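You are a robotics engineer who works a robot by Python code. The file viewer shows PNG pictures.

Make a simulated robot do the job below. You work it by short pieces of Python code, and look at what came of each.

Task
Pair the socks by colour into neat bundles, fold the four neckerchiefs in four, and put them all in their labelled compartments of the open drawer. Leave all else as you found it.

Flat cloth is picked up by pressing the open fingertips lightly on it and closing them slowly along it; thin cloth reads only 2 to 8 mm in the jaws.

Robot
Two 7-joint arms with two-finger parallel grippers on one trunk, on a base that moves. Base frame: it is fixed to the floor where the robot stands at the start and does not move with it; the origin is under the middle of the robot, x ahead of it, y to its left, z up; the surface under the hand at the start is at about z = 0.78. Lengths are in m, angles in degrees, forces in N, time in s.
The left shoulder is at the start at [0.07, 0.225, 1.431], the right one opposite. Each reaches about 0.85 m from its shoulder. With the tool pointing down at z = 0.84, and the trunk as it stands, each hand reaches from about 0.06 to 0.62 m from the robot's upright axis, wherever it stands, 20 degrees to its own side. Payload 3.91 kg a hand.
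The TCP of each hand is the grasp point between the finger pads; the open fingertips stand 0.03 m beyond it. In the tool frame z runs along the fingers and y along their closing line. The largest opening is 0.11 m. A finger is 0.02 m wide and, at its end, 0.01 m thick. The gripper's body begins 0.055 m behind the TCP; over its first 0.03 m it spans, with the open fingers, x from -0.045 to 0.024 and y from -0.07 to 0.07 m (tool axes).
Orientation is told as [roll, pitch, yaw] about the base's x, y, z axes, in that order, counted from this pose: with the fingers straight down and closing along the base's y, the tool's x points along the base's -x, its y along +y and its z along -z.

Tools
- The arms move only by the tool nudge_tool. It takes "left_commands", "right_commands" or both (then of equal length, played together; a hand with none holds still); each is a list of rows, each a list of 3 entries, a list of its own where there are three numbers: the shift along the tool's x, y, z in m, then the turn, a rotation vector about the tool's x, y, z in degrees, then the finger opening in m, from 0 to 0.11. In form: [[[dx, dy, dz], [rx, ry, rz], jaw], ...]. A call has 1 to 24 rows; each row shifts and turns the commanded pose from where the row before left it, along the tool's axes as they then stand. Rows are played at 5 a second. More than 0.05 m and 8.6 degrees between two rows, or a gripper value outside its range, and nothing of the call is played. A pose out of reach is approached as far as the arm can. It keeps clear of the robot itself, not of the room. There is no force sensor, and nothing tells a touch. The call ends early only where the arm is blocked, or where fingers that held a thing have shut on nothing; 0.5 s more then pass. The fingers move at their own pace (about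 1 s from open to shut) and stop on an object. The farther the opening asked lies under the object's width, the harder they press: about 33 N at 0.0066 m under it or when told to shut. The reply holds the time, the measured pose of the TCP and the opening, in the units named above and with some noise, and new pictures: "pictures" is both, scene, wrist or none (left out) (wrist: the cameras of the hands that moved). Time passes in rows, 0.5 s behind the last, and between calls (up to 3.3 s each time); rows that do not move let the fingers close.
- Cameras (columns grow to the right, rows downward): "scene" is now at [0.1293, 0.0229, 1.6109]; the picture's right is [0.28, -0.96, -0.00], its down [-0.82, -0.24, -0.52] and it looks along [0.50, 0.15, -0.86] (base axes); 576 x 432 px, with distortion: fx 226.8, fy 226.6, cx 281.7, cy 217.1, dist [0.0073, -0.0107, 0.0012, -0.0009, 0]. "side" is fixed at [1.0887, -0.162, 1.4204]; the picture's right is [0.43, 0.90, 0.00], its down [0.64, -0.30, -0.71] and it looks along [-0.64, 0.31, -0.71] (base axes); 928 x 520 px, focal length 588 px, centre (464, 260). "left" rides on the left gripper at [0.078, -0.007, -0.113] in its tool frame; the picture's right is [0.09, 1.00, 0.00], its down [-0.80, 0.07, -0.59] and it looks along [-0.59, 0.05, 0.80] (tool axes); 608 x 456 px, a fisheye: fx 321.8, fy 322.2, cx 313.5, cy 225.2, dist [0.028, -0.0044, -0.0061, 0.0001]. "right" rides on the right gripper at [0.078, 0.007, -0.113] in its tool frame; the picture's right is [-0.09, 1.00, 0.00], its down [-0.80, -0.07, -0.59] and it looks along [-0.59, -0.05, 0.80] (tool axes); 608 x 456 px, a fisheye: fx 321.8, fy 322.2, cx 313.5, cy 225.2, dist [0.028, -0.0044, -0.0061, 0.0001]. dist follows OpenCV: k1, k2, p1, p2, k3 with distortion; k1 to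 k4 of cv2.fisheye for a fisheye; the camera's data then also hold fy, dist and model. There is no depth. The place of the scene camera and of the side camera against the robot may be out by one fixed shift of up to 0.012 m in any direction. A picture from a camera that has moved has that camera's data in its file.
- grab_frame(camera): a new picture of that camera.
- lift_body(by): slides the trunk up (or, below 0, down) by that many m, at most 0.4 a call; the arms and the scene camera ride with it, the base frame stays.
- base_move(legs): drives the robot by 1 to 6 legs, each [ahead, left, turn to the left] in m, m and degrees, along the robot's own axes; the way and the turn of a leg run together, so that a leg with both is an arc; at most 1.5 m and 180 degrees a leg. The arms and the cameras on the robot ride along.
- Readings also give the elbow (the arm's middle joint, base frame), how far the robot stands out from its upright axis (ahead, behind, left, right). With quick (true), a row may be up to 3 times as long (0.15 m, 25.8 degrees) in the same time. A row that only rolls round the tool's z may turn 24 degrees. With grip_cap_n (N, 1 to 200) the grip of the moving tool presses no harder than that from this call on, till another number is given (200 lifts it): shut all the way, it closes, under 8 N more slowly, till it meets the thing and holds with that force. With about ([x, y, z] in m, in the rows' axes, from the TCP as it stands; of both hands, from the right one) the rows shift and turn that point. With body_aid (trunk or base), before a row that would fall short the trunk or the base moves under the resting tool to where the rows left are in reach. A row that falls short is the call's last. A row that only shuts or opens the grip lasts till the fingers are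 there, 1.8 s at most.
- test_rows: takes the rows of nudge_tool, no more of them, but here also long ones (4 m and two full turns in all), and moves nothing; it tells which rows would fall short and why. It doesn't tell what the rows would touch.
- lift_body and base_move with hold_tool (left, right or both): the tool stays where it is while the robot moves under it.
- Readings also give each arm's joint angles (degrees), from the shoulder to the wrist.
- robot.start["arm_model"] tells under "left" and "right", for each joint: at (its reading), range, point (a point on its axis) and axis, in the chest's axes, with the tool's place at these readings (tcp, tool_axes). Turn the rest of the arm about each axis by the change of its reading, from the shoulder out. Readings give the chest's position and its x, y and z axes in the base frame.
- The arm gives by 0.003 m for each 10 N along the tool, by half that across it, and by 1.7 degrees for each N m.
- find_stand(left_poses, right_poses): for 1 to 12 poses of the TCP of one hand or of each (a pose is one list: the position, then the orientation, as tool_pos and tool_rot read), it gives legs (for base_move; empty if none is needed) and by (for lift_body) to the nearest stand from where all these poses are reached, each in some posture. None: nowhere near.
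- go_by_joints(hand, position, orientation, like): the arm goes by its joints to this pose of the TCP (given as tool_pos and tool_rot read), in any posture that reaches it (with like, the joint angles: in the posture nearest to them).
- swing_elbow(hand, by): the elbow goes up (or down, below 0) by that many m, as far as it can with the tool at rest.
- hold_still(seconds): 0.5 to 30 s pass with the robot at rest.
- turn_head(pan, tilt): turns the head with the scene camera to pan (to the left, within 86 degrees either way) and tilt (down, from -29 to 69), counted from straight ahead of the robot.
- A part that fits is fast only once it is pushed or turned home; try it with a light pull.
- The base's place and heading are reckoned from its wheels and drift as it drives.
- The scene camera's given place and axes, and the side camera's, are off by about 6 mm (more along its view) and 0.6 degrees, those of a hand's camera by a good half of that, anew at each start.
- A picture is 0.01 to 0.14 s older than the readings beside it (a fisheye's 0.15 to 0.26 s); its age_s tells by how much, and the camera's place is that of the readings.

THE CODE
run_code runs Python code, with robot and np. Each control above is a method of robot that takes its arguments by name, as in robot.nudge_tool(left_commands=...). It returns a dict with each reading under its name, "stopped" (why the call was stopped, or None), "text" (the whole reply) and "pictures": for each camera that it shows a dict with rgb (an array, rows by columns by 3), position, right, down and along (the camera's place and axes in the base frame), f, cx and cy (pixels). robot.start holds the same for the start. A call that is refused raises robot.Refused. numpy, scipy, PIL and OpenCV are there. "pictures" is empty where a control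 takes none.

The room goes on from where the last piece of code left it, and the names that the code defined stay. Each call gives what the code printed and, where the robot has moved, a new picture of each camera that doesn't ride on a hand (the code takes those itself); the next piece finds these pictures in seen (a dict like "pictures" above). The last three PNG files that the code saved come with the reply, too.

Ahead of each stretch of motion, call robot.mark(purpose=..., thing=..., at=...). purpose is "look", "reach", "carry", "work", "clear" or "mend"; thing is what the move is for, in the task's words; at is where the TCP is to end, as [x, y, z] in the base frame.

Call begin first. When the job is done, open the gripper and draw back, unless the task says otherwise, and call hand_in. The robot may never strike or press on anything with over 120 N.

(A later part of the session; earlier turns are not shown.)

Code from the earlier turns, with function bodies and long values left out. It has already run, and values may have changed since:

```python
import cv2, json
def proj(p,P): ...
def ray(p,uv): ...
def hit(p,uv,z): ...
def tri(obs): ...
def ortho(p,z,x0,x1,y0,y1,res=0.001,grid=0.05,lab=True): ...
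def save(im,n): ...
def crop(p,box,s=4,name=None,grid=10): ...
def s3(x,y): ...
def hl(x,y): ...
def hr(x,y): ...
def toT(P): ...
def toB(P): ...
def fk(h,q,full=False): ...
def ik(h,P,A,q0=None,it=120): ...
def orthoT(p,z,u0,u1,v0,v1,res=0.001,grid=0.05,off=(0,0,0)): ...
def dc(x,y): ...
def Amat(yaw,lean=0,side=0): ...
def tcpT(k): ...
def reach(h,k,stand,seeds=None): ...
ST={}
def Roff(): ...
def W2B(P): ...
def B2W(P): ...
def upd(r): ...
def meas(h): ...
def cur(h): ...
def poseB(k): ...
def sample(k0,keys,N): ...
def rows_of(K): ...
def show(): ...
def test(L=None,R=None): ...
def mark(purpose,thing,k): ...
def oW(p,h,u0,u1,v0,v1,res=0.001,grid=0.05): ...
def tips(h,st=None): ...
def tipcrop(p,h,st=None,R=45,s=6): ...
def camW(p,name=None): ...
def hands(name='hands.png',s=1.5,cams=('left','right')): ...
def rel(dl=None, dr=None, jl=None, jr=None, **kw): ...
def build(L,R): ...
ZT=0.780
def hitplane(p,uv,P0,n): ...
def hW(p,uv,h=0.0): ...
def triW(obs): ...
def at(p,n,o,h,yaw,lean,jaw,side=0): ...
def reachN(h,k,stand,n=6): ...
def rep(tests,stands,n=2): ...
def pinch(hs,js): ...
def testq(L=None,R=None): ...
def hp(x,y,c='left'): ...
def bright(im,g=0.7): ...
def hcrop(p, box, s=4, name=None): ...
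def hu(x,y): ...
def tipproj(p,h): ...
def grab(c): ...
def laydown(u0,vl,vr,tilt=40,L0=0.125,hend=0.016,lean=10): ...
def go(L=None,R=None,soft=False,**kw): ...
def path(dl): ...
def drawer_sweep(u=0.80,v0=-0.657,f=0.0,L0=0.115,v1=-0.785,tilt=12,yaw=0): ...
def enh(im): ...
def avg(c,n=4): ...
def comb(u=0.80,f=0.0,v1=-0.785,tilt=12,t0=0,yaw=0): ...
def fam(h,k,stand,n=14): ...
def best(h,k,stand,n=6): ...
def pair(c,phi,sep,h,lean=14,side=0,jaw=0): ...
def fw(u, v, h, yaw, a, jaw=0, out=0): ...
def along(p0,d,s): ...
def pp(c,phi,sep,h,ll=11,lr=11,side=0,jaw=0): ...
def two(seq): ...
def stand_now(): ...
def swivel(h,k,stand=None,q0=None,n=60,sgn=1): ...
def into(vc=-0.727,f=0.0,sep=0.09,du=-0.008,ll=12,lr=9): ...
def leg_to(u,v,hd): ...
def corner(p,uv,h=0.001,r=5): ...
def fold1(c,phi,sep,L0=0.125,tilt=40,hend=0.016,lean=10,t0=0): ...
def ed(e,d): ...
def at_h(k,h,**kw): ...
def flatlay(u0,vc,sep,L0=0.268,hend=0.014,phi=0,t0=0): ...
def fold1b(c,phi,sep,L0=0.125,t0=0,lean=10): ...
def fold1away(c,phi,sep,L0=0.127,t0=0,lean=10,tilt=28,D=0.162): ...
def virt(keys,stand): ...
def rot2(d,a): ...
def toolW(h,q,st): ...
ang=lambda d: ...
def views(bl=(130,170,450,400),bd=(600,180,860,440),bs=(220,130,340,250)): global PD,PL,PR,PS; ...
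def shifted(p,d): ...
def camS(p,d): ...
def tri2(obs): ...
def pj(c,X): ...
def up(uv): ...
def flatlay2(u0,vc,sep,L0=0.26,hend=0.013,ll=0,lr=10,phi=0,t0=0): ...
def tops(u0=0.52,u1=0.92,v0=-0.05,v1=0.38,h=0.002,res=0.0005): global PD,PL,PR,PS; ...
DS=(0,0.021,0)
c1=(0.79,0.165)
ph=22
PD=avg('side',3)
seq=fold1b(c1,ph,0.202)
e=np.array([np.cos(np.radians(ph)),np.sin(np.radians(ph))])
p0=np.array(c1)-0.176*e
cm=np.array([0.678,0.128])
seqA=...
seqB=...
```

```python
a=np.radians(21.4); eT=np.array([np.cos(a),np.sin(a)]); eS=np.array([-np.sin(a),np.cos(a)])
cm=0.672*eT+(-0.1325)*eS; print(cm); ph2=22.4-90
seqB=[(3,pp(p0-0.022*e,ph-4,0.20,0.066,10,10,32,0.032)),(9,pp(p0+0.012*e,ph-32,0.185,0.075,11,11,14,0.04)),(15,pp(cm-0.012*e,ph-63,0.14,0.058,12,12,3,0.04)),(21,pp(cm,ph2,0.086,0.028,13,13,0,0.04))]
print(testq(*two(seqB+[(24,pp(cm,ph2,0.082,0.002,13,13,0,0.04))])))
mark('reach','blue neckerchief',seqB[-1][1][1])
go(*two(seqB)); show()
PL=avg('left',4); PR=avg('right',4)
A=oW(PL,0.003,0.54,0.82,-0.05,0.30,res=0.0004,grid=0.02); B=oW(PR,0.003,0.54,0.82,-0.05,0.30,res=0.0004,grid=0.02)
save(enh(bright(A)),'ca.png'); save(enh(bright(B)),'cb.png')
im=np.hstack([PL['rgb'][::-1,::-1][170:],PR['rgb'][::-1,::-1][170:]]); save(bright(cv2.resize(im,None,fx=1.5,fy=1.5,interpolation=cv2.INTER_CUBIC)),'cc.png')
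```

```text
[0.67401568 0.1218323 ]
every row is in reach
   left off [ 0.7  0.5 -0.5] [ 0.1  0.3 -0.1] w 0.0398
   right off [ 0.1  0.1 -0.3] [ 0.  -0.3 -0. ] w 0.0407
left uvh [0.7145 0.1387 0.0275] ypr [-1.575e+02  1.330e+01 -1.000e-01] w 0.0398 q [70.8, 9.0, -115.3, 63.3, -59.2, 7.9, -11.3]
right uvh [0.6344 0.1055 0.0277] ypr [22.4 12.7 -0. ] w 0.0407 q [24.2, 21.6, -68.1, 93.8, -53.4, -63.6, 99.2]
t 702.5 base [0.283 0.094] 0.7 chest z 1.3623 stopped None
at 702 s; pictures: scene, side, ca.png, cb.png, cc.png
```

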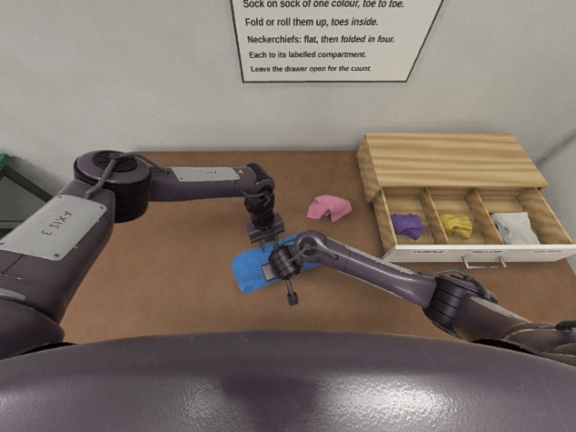

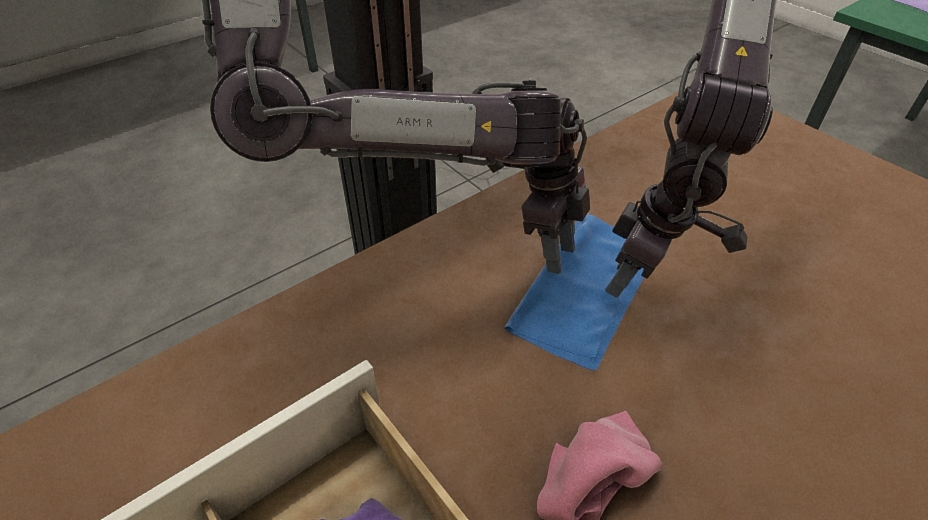

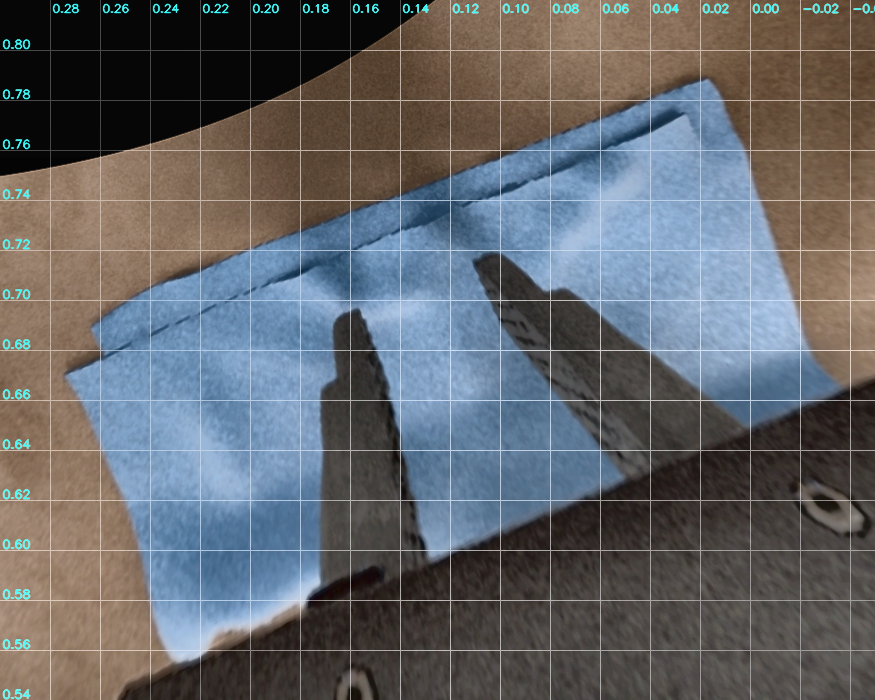

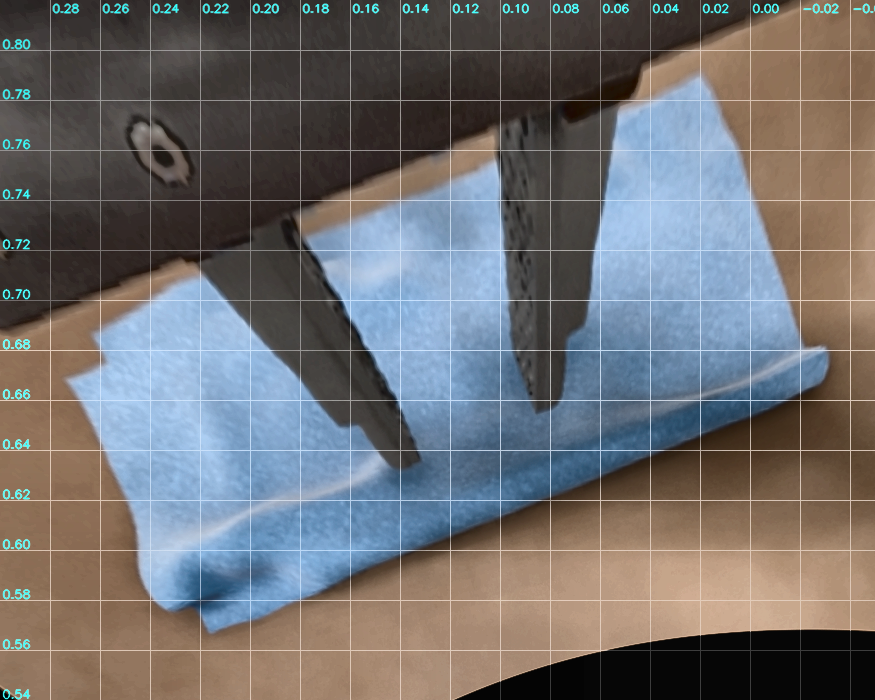

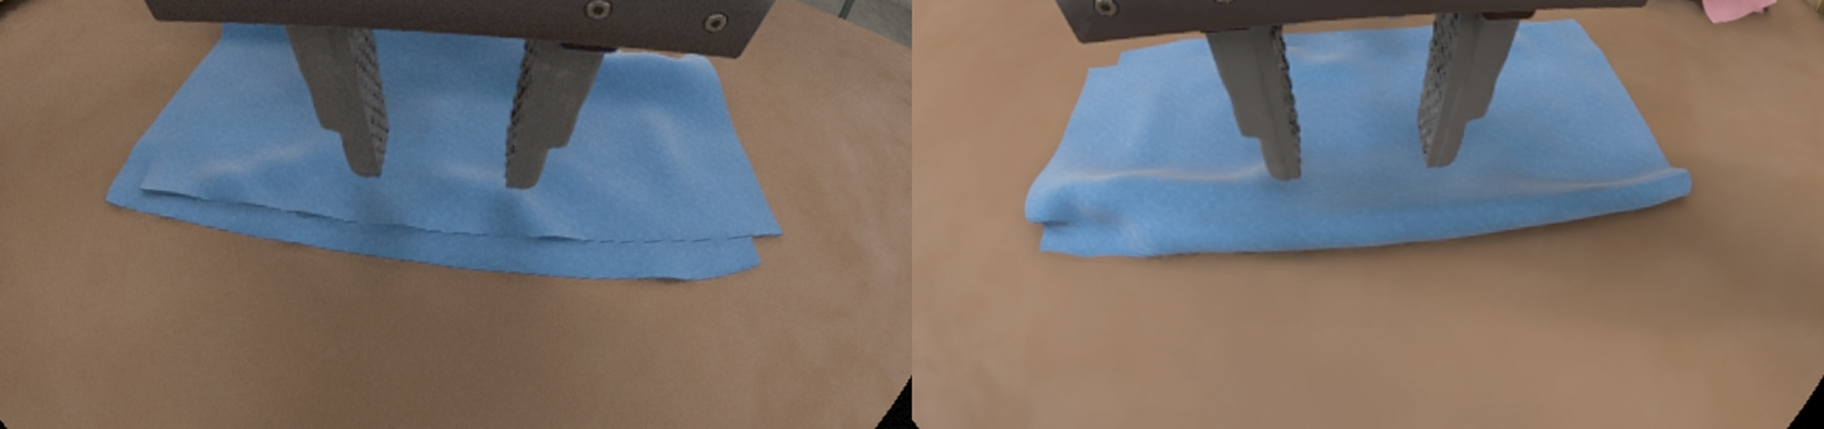

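```python
cm=0.669*eT+(-0.133)*eS
g=pp(cm,ph2,0.084,0.001,13,13,0,0.04)
seq=[(2,pp(cm,ph2,0.084,0.014,13,13,0,0.04)),(5,g)]
print(testq(*two(seq)))
mark('reach','blue neckerchief',g[1])
go(*two(seq)); show()
pinch('lr',[0.03,0.02,0.012,0])
assert min(ST['left_width'],ST['right_width'])>0.0008
mark('work','blue neckerchief',at_h(g[1],0.18))
go(*two([(2,pp(cm,ph2,0.084,0.018,13,13)),(5,pp(cm,ph2,0.084,0.06,13,13))])); show()
PL=avg('left',3); PR=avg('right',3)
im=np.hstack([PL['rgb'][::-1,::-1][170:,100:500],PR['rgb'][::-1,::-1][170:,100:500]]); save(enh(bright(cv2.resize(im,None,fx=2,fy=2,interpolation=cv2.INTER_CUBIC))),'cc.png')
```

```text
every row is in reach
   left off [-0.2 -0.2  2.7] [ 0.1 -0.1  0. ] w 0.0399
   right off [0.6 1.  2.6] [0.  0.4 0.2] w 0.0395
left uvh [0.7101 0.1361 0.0037] ypr [-157.5   12.9    0. ] w 0.0399 q [67.9, 6.8, -116.5, 58.9, -57.0, 7.5, -12.6]
right uvh [0.6332 0.1053 0.0036] ypr [22.4 13.4  0.2] w 0.0395 q [25.8, 22.5, -73.8, 90.8, -43.9, -60.1, 94.7]
t 704.0 base [0.283 0.094] 0.7 chest z 1.3625 stopped None
pinch 0.009 0.002 11.4
   left off [-0.8  0.6  0.5] [ 0.3 -0.3 -0.2] w 0.009
   right off [-0.2 -1.3 -0.1] [-0.  -0.1  0.3] w 0.002
left uvh [0.7095 0.1369 0.0605] ypr [-157.3   12.7   -0.2] w 0.009 q [74.8, 12.0, -114.0, 71.6, -61.3, 6.4, -6.9]
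right uvh [0.6323 0.103  0.0599] ypr [22.4 12.9  0.3] w 0.002 q [21.3, 20.6, -60.8, 98.6, -65.3, -67.6, 105.2]
t 716.9 base [0.283 0.094] 0.7 chest z 1.3622 stopped None
at 717 s; pictures: scene, side, cc.png
```

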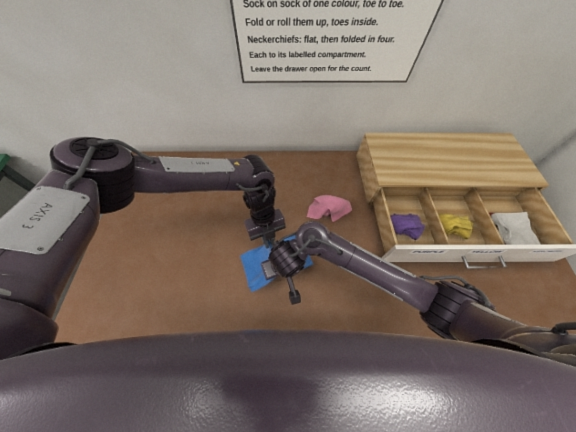

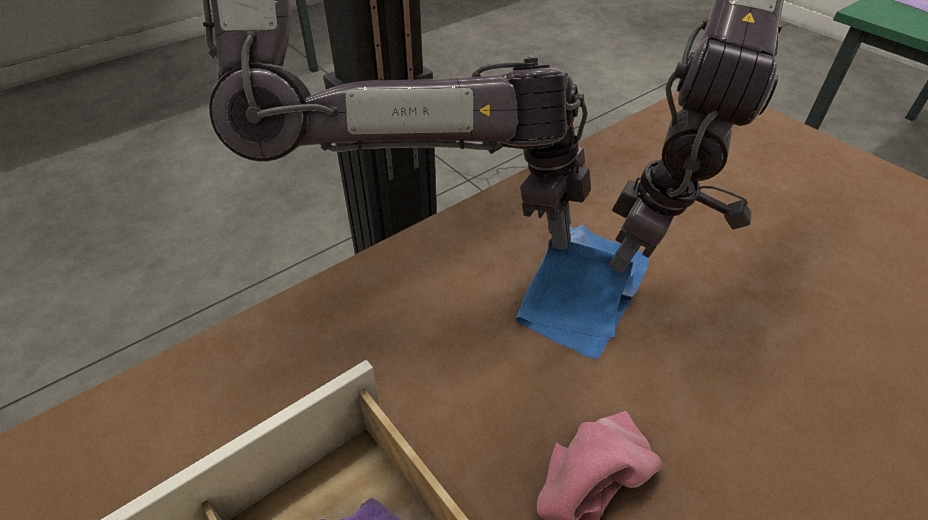

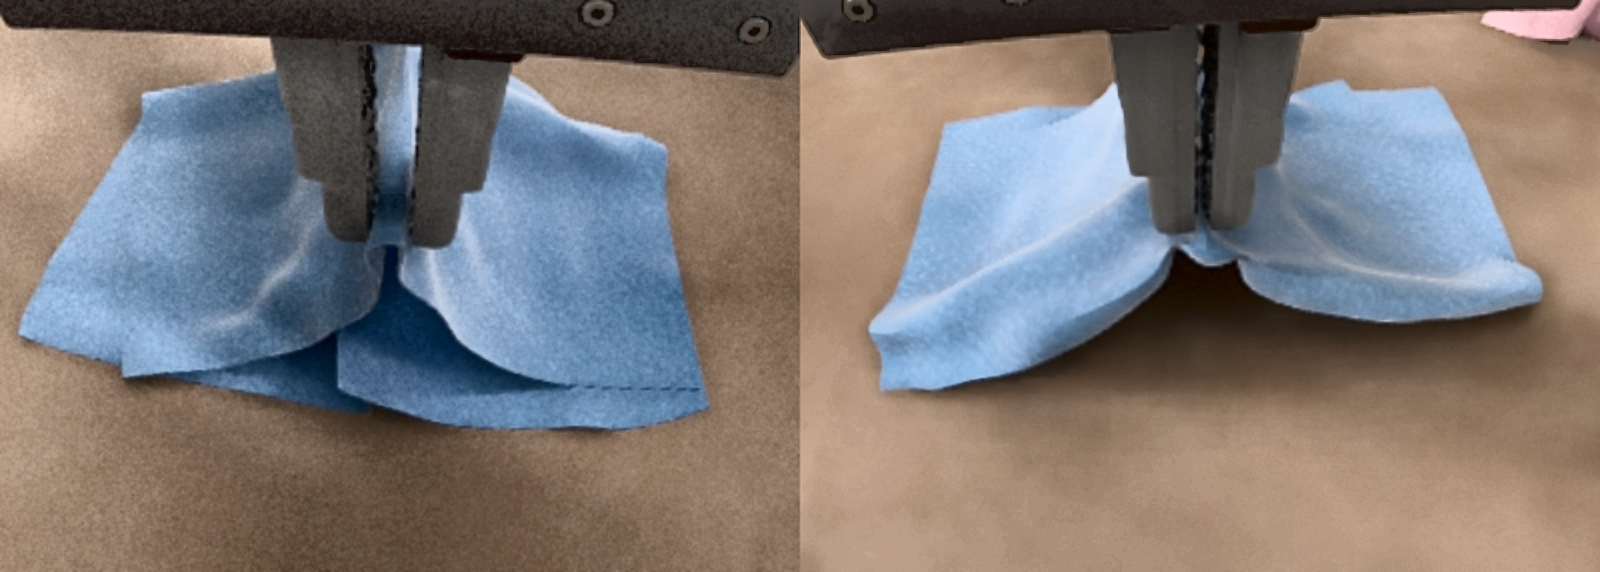

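```python
k=pp(cm,ph2,0.084,0.018,13,13)
mark('mend','blue neckerchief',k[0])
go(*two([(7,k)])); show()
def hv(name='cc.png'):
    global PL,PR
    PL=avg('left',3); PR=avg('right',3)
    im=np.hstack([PL['rgb'][::-1,::-1][170:,40:560],PR['rgb'][::-1,::-1][170:,40:560]]); save(enh(bright(cv2.resize(im,None,fx=1.75,fy=1.75,interpolation=cv2.INTER_CUBIC))),name)
hv()
save(enh(bright(oW(PL,0.003,0.54,0.82,-0.05,0.30,res=0.0004,grid=0.02))),'ca.png')
PD=avg('side',3); save(enh(bright(crop(PD,(490,200,690,380),5))),'cb.png')
```

```text
left off [-0.6 -0.2 -0.5] [-0.1 -0.   0. ] w 0.009
   right off [-0.2  0.2  0.1] [-0.4 -0.4 -0.3] w 0.002
left uvh [0.7097 0.1361 0.0175] ypr [-157.7   13.     0. ] w 0.009 q [69.9, 8.3, -116.3, 62.8, -57.7, 7.3, -11.0]
right uvh [0.6323 0.1045 0.0181] ypr [22.  12.6 -0.3] w 0.002 q [24.2, 21.8, -69.6, 92.7, -50.1, -63.3, 97.6]
t 718.6 base [0.283 0.094] 0.7 chest z 1.3622 stopped None
at 719 s; pictures: scene, side, cc.png, ca.png, cb.png
```

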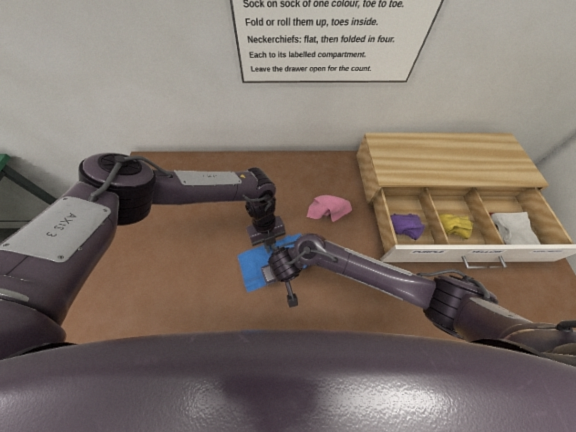

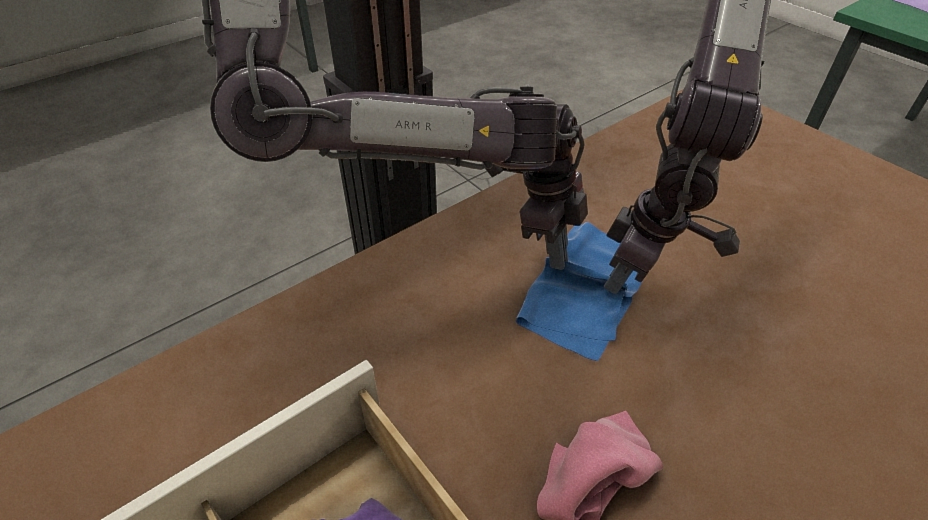

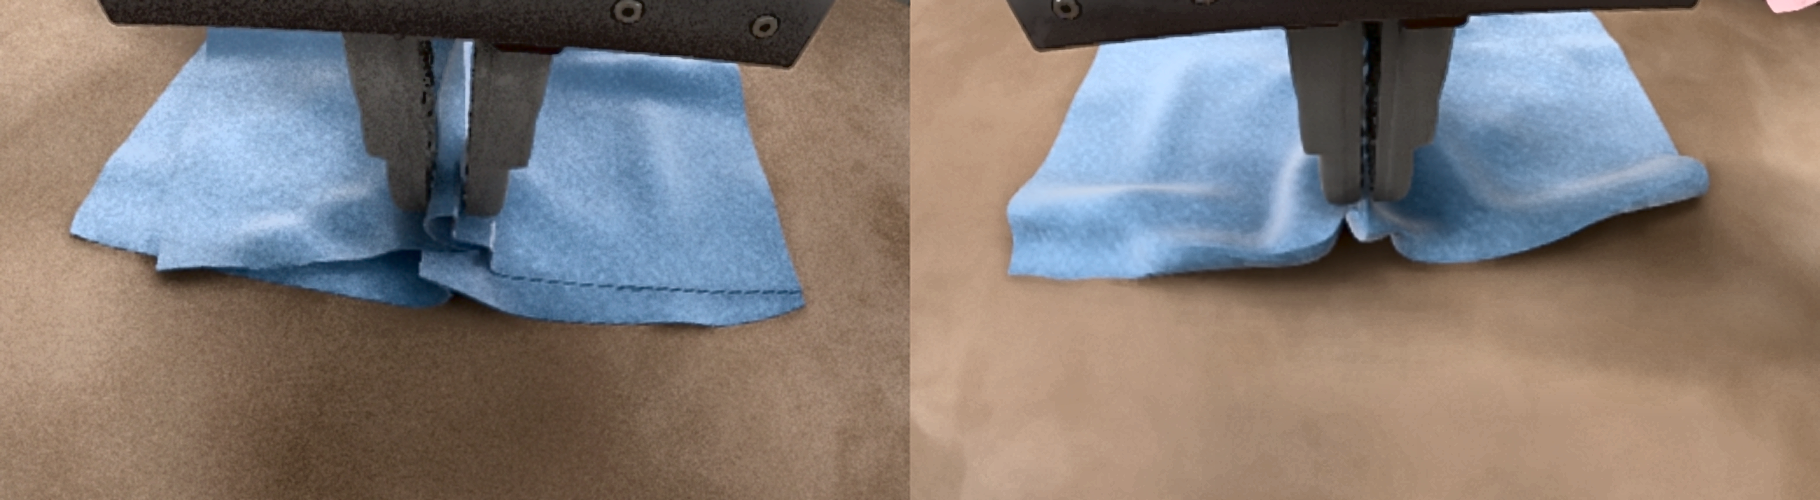

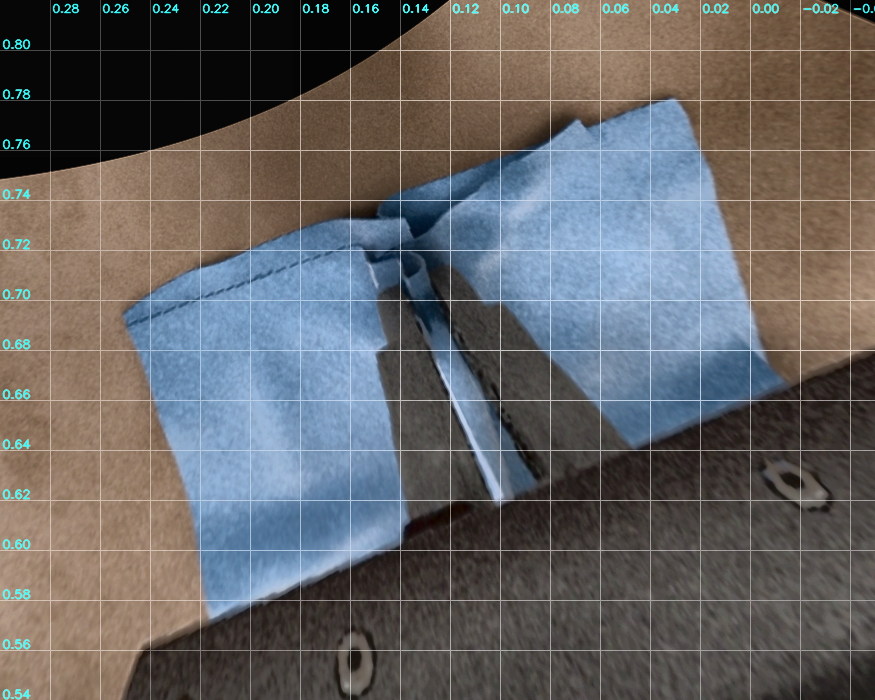

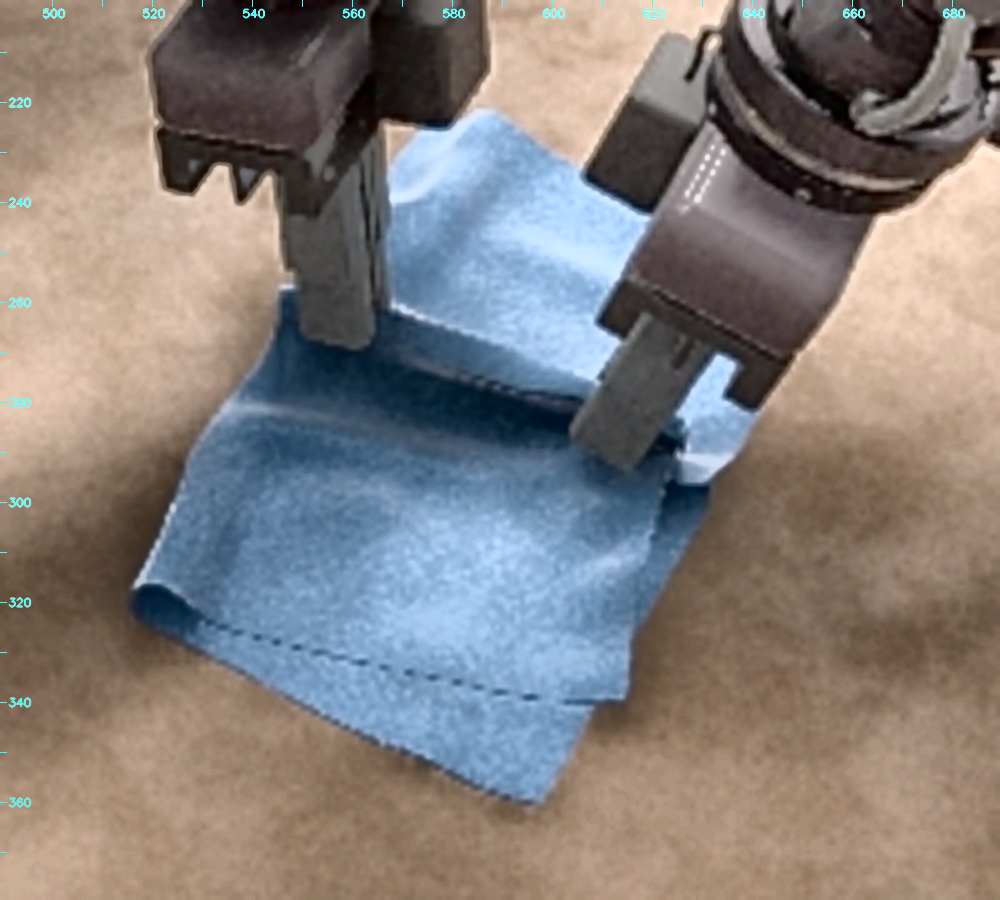

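```python
print([k for k in ST if 'cap' in k.lower() or 'grip' in k.lower()])
def ts(t,s): return t*eT+s*eS
yl=-90+ph2; yr=90+ph2
def KL(t,s,h,jaw,lean=13): return (*ts(t,s),h,yl,lean,0,jaw)
def KR(t,s,h,jaw,lean=13): return (*ts(t,s),h,yr,lean,0,jaw)
L=[(2,KL(0.711,-0.133,0.02,0.032)),(5,KL(0.711,-0.131,0.052,0.032)),(9,KL(0.70,-0.065,0.048,0.012)),(13,KL(0.695,-0.042,0.016,0.0))]
R=[(2,KR(0.627,-0.133,0.02,0.032)),(5,KR(0.627,-0.135,0.052,0.032)),(9,KR(0.67,-0.19,0.048,0.012)),(13,KR(0.705,-0.208,0.02,0.0))]
print(testq(L,R))
```

```text
[]
every row is in reach
at 719 s; pictures: scene, side
```

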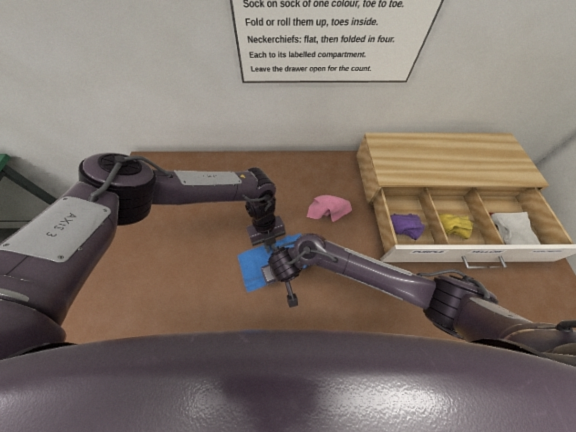

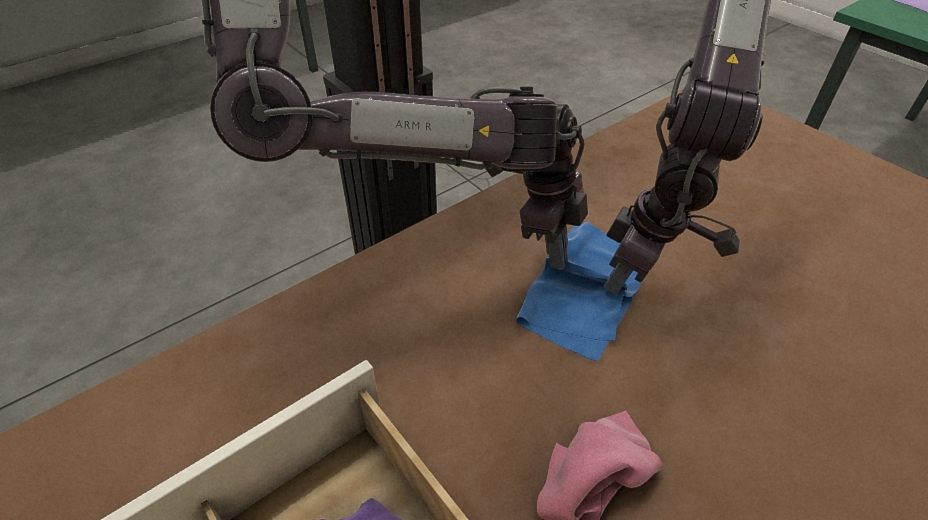

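```python
L=[(2,KL(0.711,-0.133,0.02,0.032)),(5,KL(0.711,-0.131,0.052,0.032)),(9,KL(0.706,-0.06,0.048,0.014)),(13,KL(0.695,-0.042,0.016,0.012))]
R=[(2,KR(0.627,-0.133,0.02,0.032)),(5,KR(0.627,-0.135,0.052,0.032)),(9,KR(0.658,-0.196,0.048,0.014)),(13,KR(0.703,-0.206,0.022,0.012))]
mark('mend','blue neckerchief',R[-1][1])
go(L,R); show(); hv()
save(enh(bright(oW(PL,0.003,0.54,0.82,-0.05,0.30,res=0.0004,grid=0.02))),'ca.png')
save(enh(bright(oW(PR,0.003,0.54,0.82,-0.05,0.30,res=0.0004,grid=0.02))),'cb.png')
```

```text
left off [ 0.5  0.8 -0.2] [0.  0.1 0. ] w 0.0109
   right off [0.3 0.4 0.7] [0.1 0.2 0.1] w 0.0111
left uvh [0.6629 0.2153 0.0158] ypr [-157.6   13.1    0. ] w 0.0109 q [71.0, 24.8, -118.4, 81.2, -54.1, 0.9, -11.5]
right uvh [0.73   0.0651 0.0227] ypr [22.5 13.2  0.1] w 0.0111 q [30.1, 22.0, -61.5, 82.2, -53.4, -53.9, 88.9]
t 722.5 base [0.283 0.094] 0.7 chest z 1.3626 stopped None
at 723 s; pictures: scene, side, cc.png, ca.png, cb.png
```

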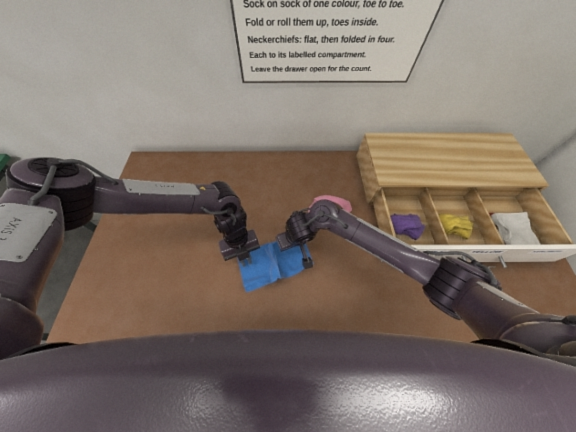

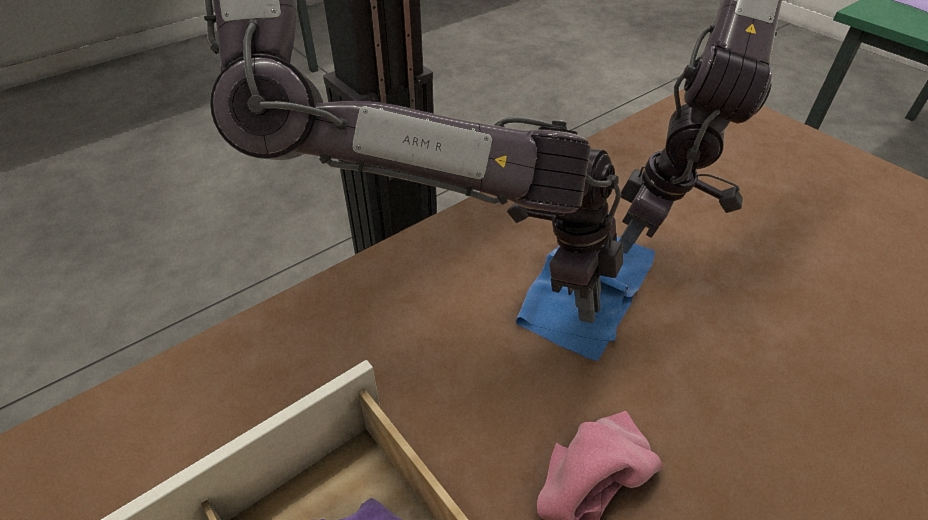

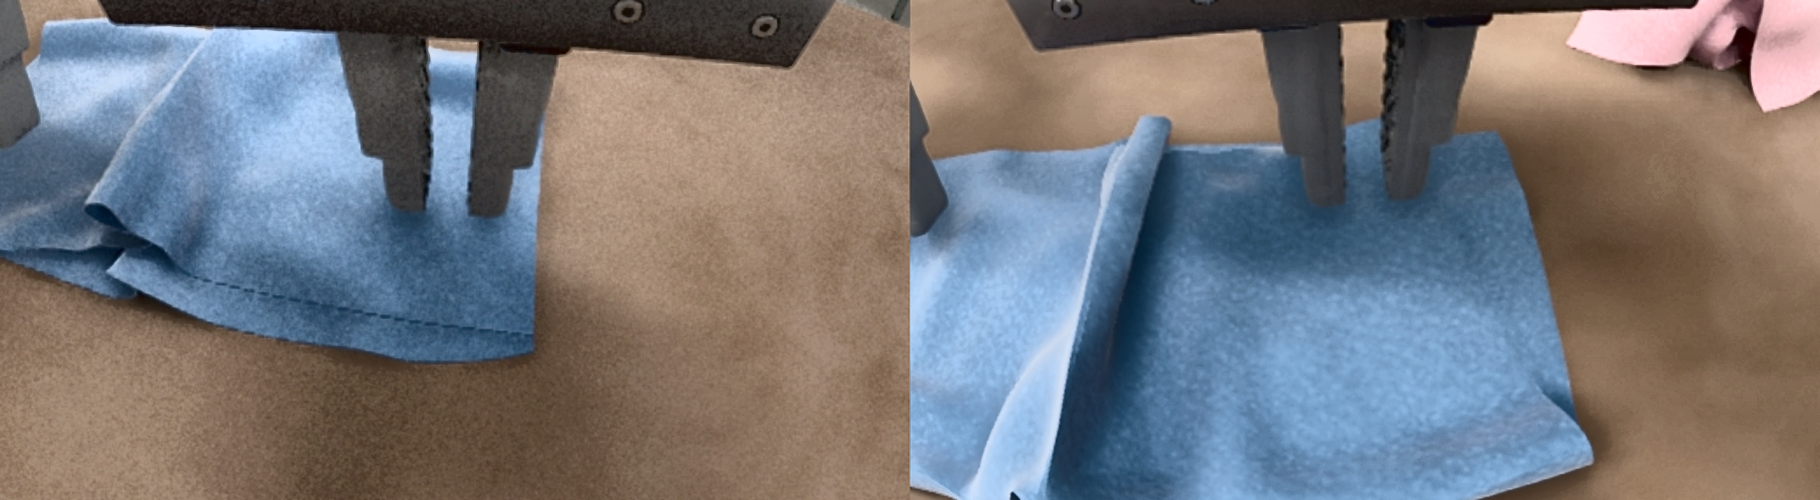

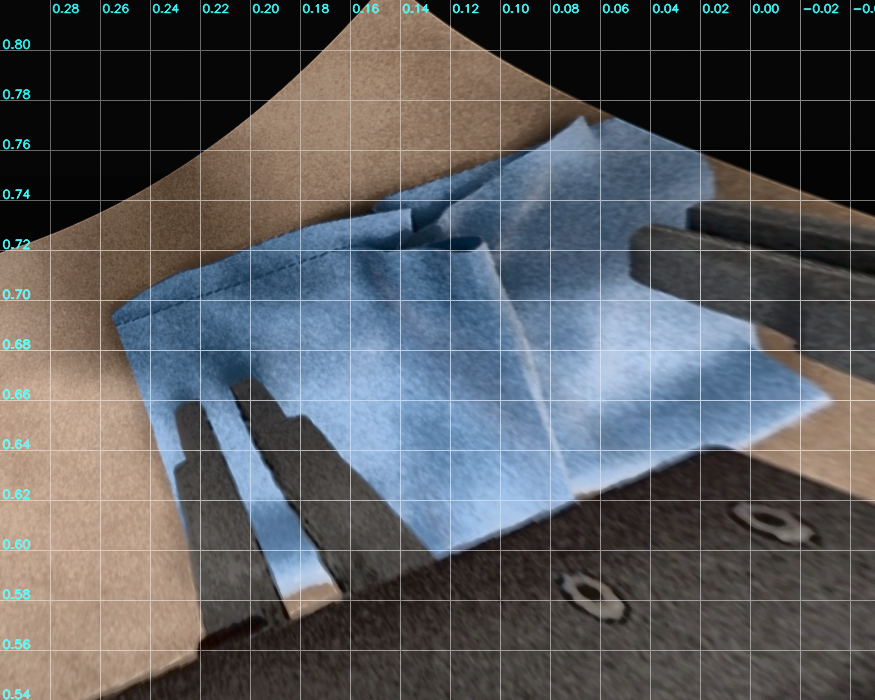

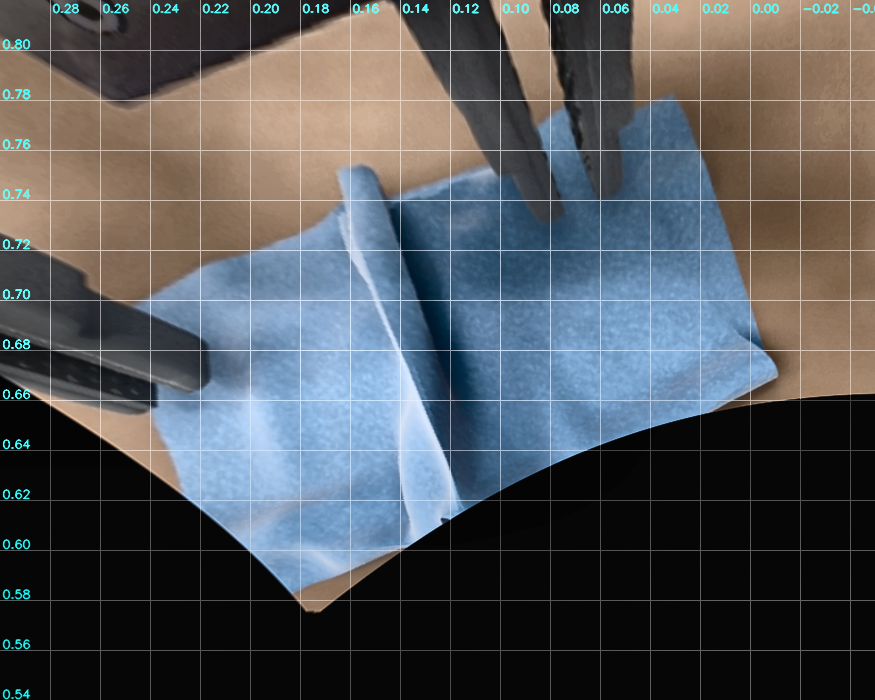

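```python
pinL=KL(0.695,-0.042,0.0015,0.012)
L=[(3,pinL),(14,pinL)]
R=[(2,KR(0.703,-0.203,0.009,0.012)),(4,KR(0.703,-0.203,0.0046,0.012)),(14,KR(0.700,-0.258,0.0046,0.012))]
mark('mend','blue neckerchief',R[-1][1])
go(L,R); show(); hv()
save(enh(bright(oW(PL,0.003,0.54,0.82,-0.07,0.28,res=0.0004,grid=0.02))),'ca.png')
PD=avg('side',3); save(enh(bright(ortho(camS(PD,DS),ZT+0.003,0.54,0.82,-0.07,0.28,0.0004,0.02))),'cb.png')
```

```text
left off [ 0.3 -0.4  2.2] [ 0.   0.1 -0.1] w 0.0111
   right off [ 0.1 -0.2  0.2] [0.1 0.2 0.1] w 0.0111
left uvh [0.6627 0.2141 0.0037] ypr [-1.576e+02  1.310e+01 -1.000e-01] w 0.0111 q [69.5, 23.5, -118.7, 78.5, -53.2, 1.1, -12.4]
right uvh [0.746  0.015  0.0048] ypr [22.5 13.2  0.1] w 0.0111 q [31.1, 27.7, -62.8, 80.3, -49.7, -47.0, 84.5]
t 725.6 base [0.283 0.094] 0.7 chest z 1.3625 stopped None
at 726 s; pictures: scene, side, cc.png, ca.png, cb.png
```

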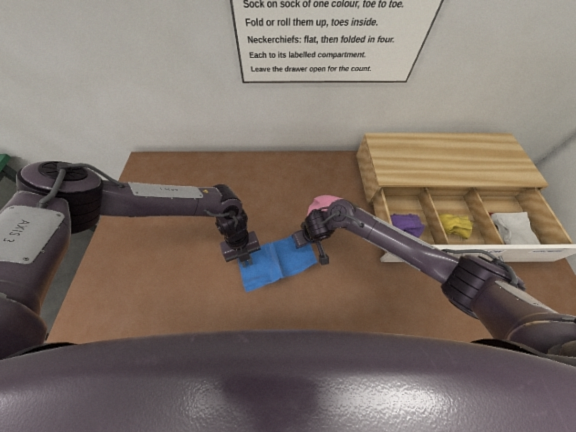

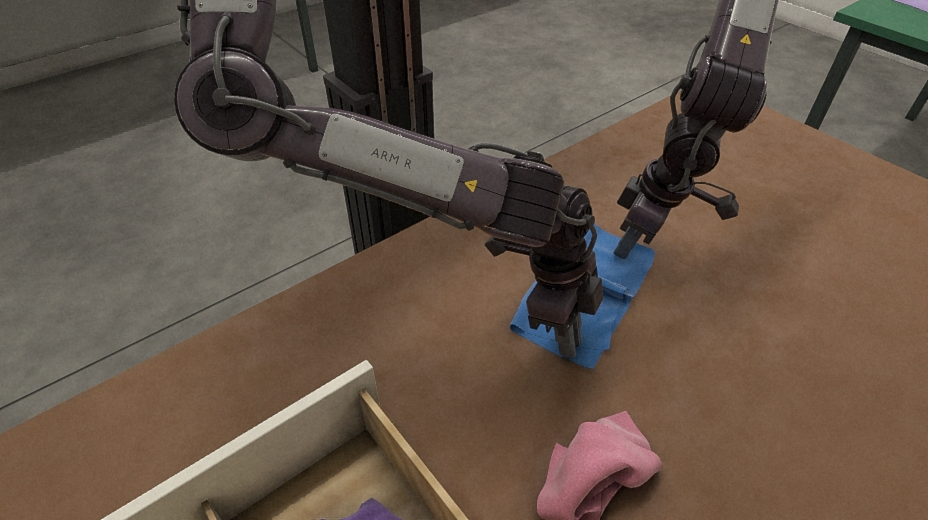

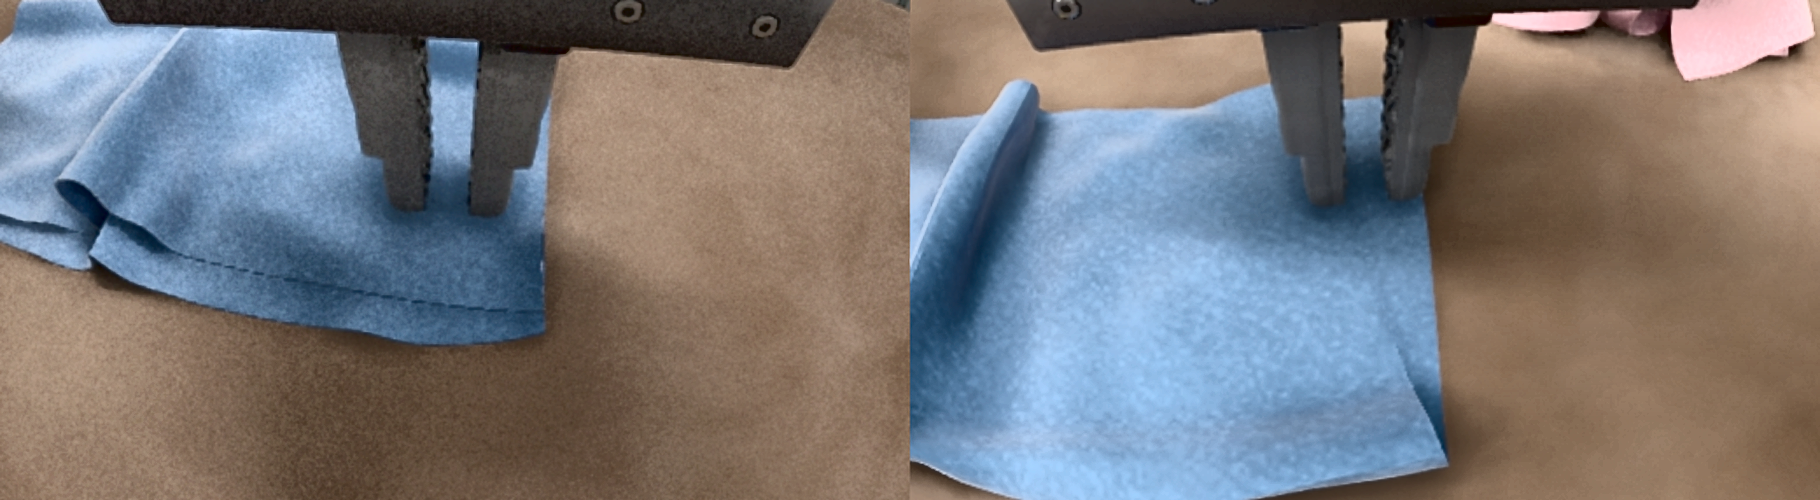

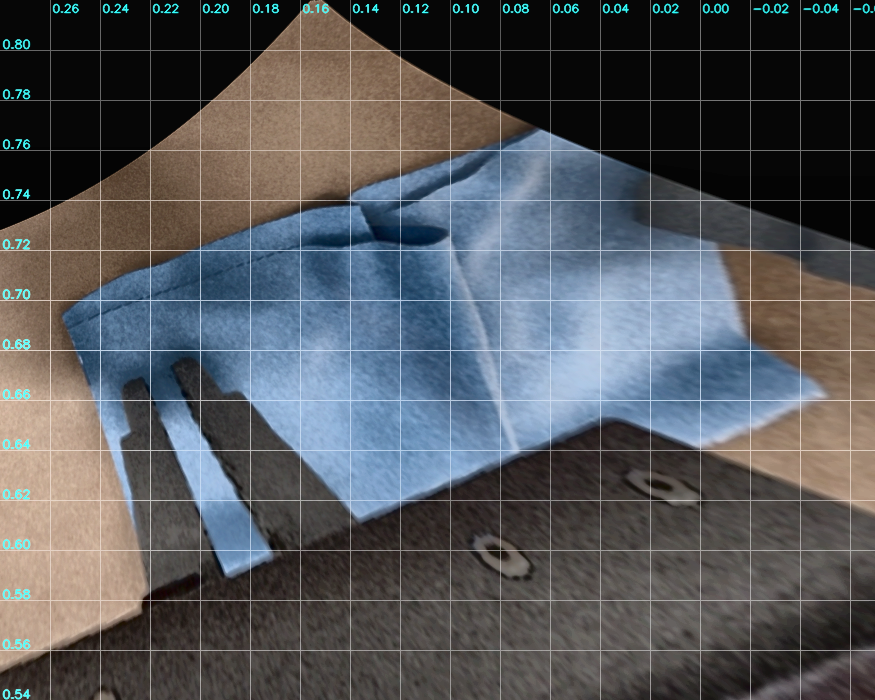

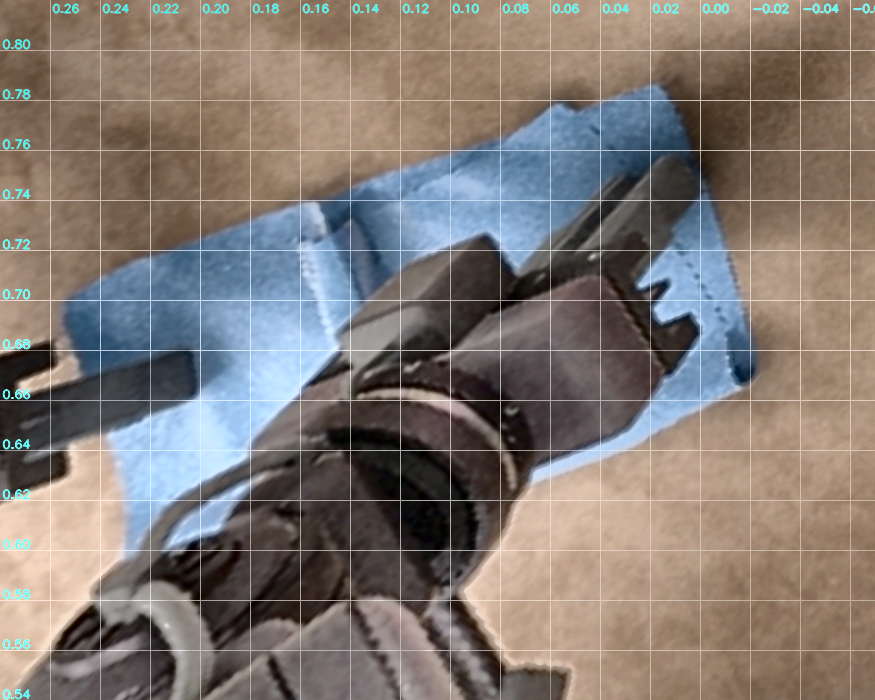

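```python
R=[(2,KR(0.703,-0.255,0.018,0.012)),(5,KR(0.72,-0.216,0.016,0.012)),(8,KR(0.722,-0.212,0.0028,0.012)),(18,KR(0.716,-0.262,0.0028,0.012))]
mark('mend','blue neckerchief',R[-1][1])
go(None,R); show(); hv()
save(enh(bright(oW(PL,0.003,0.54,0.82,-0.07,0.28,res=0.0004,grid=0.02))),'ca.png')
PD=avg('side',3); save(enh(bright(ortho(camS(PD,DS),ZT+0.003,0.54,0.82,-0.07,0.28,0.0004,0.02))),'cb.png')
```

```text
right off [0.1 1.8 0.8] [0.1 0.3 0.3] w 0.0109
left uvh [0.6628 0.2138 0.0037] ypr [-157.6   13.1    0. ] w 0.0111 q [69.5, 23.5, -118.7, 78.4, -53.1, 1.1, -12.5]
right uvh [0.7623 0.0191 0.0036] ypr [22.5 13.3  0.3] w 0.0109 q [33.1, 25.7, -63.0, 76.3, -49.5, -45.6, 83.3]
t 729.4 base [0.283 0.094] 0.7 chest z 1.3628 stopped None
at 730 s; pictures: scene, side, cc.png, ca.png, cb.png
```

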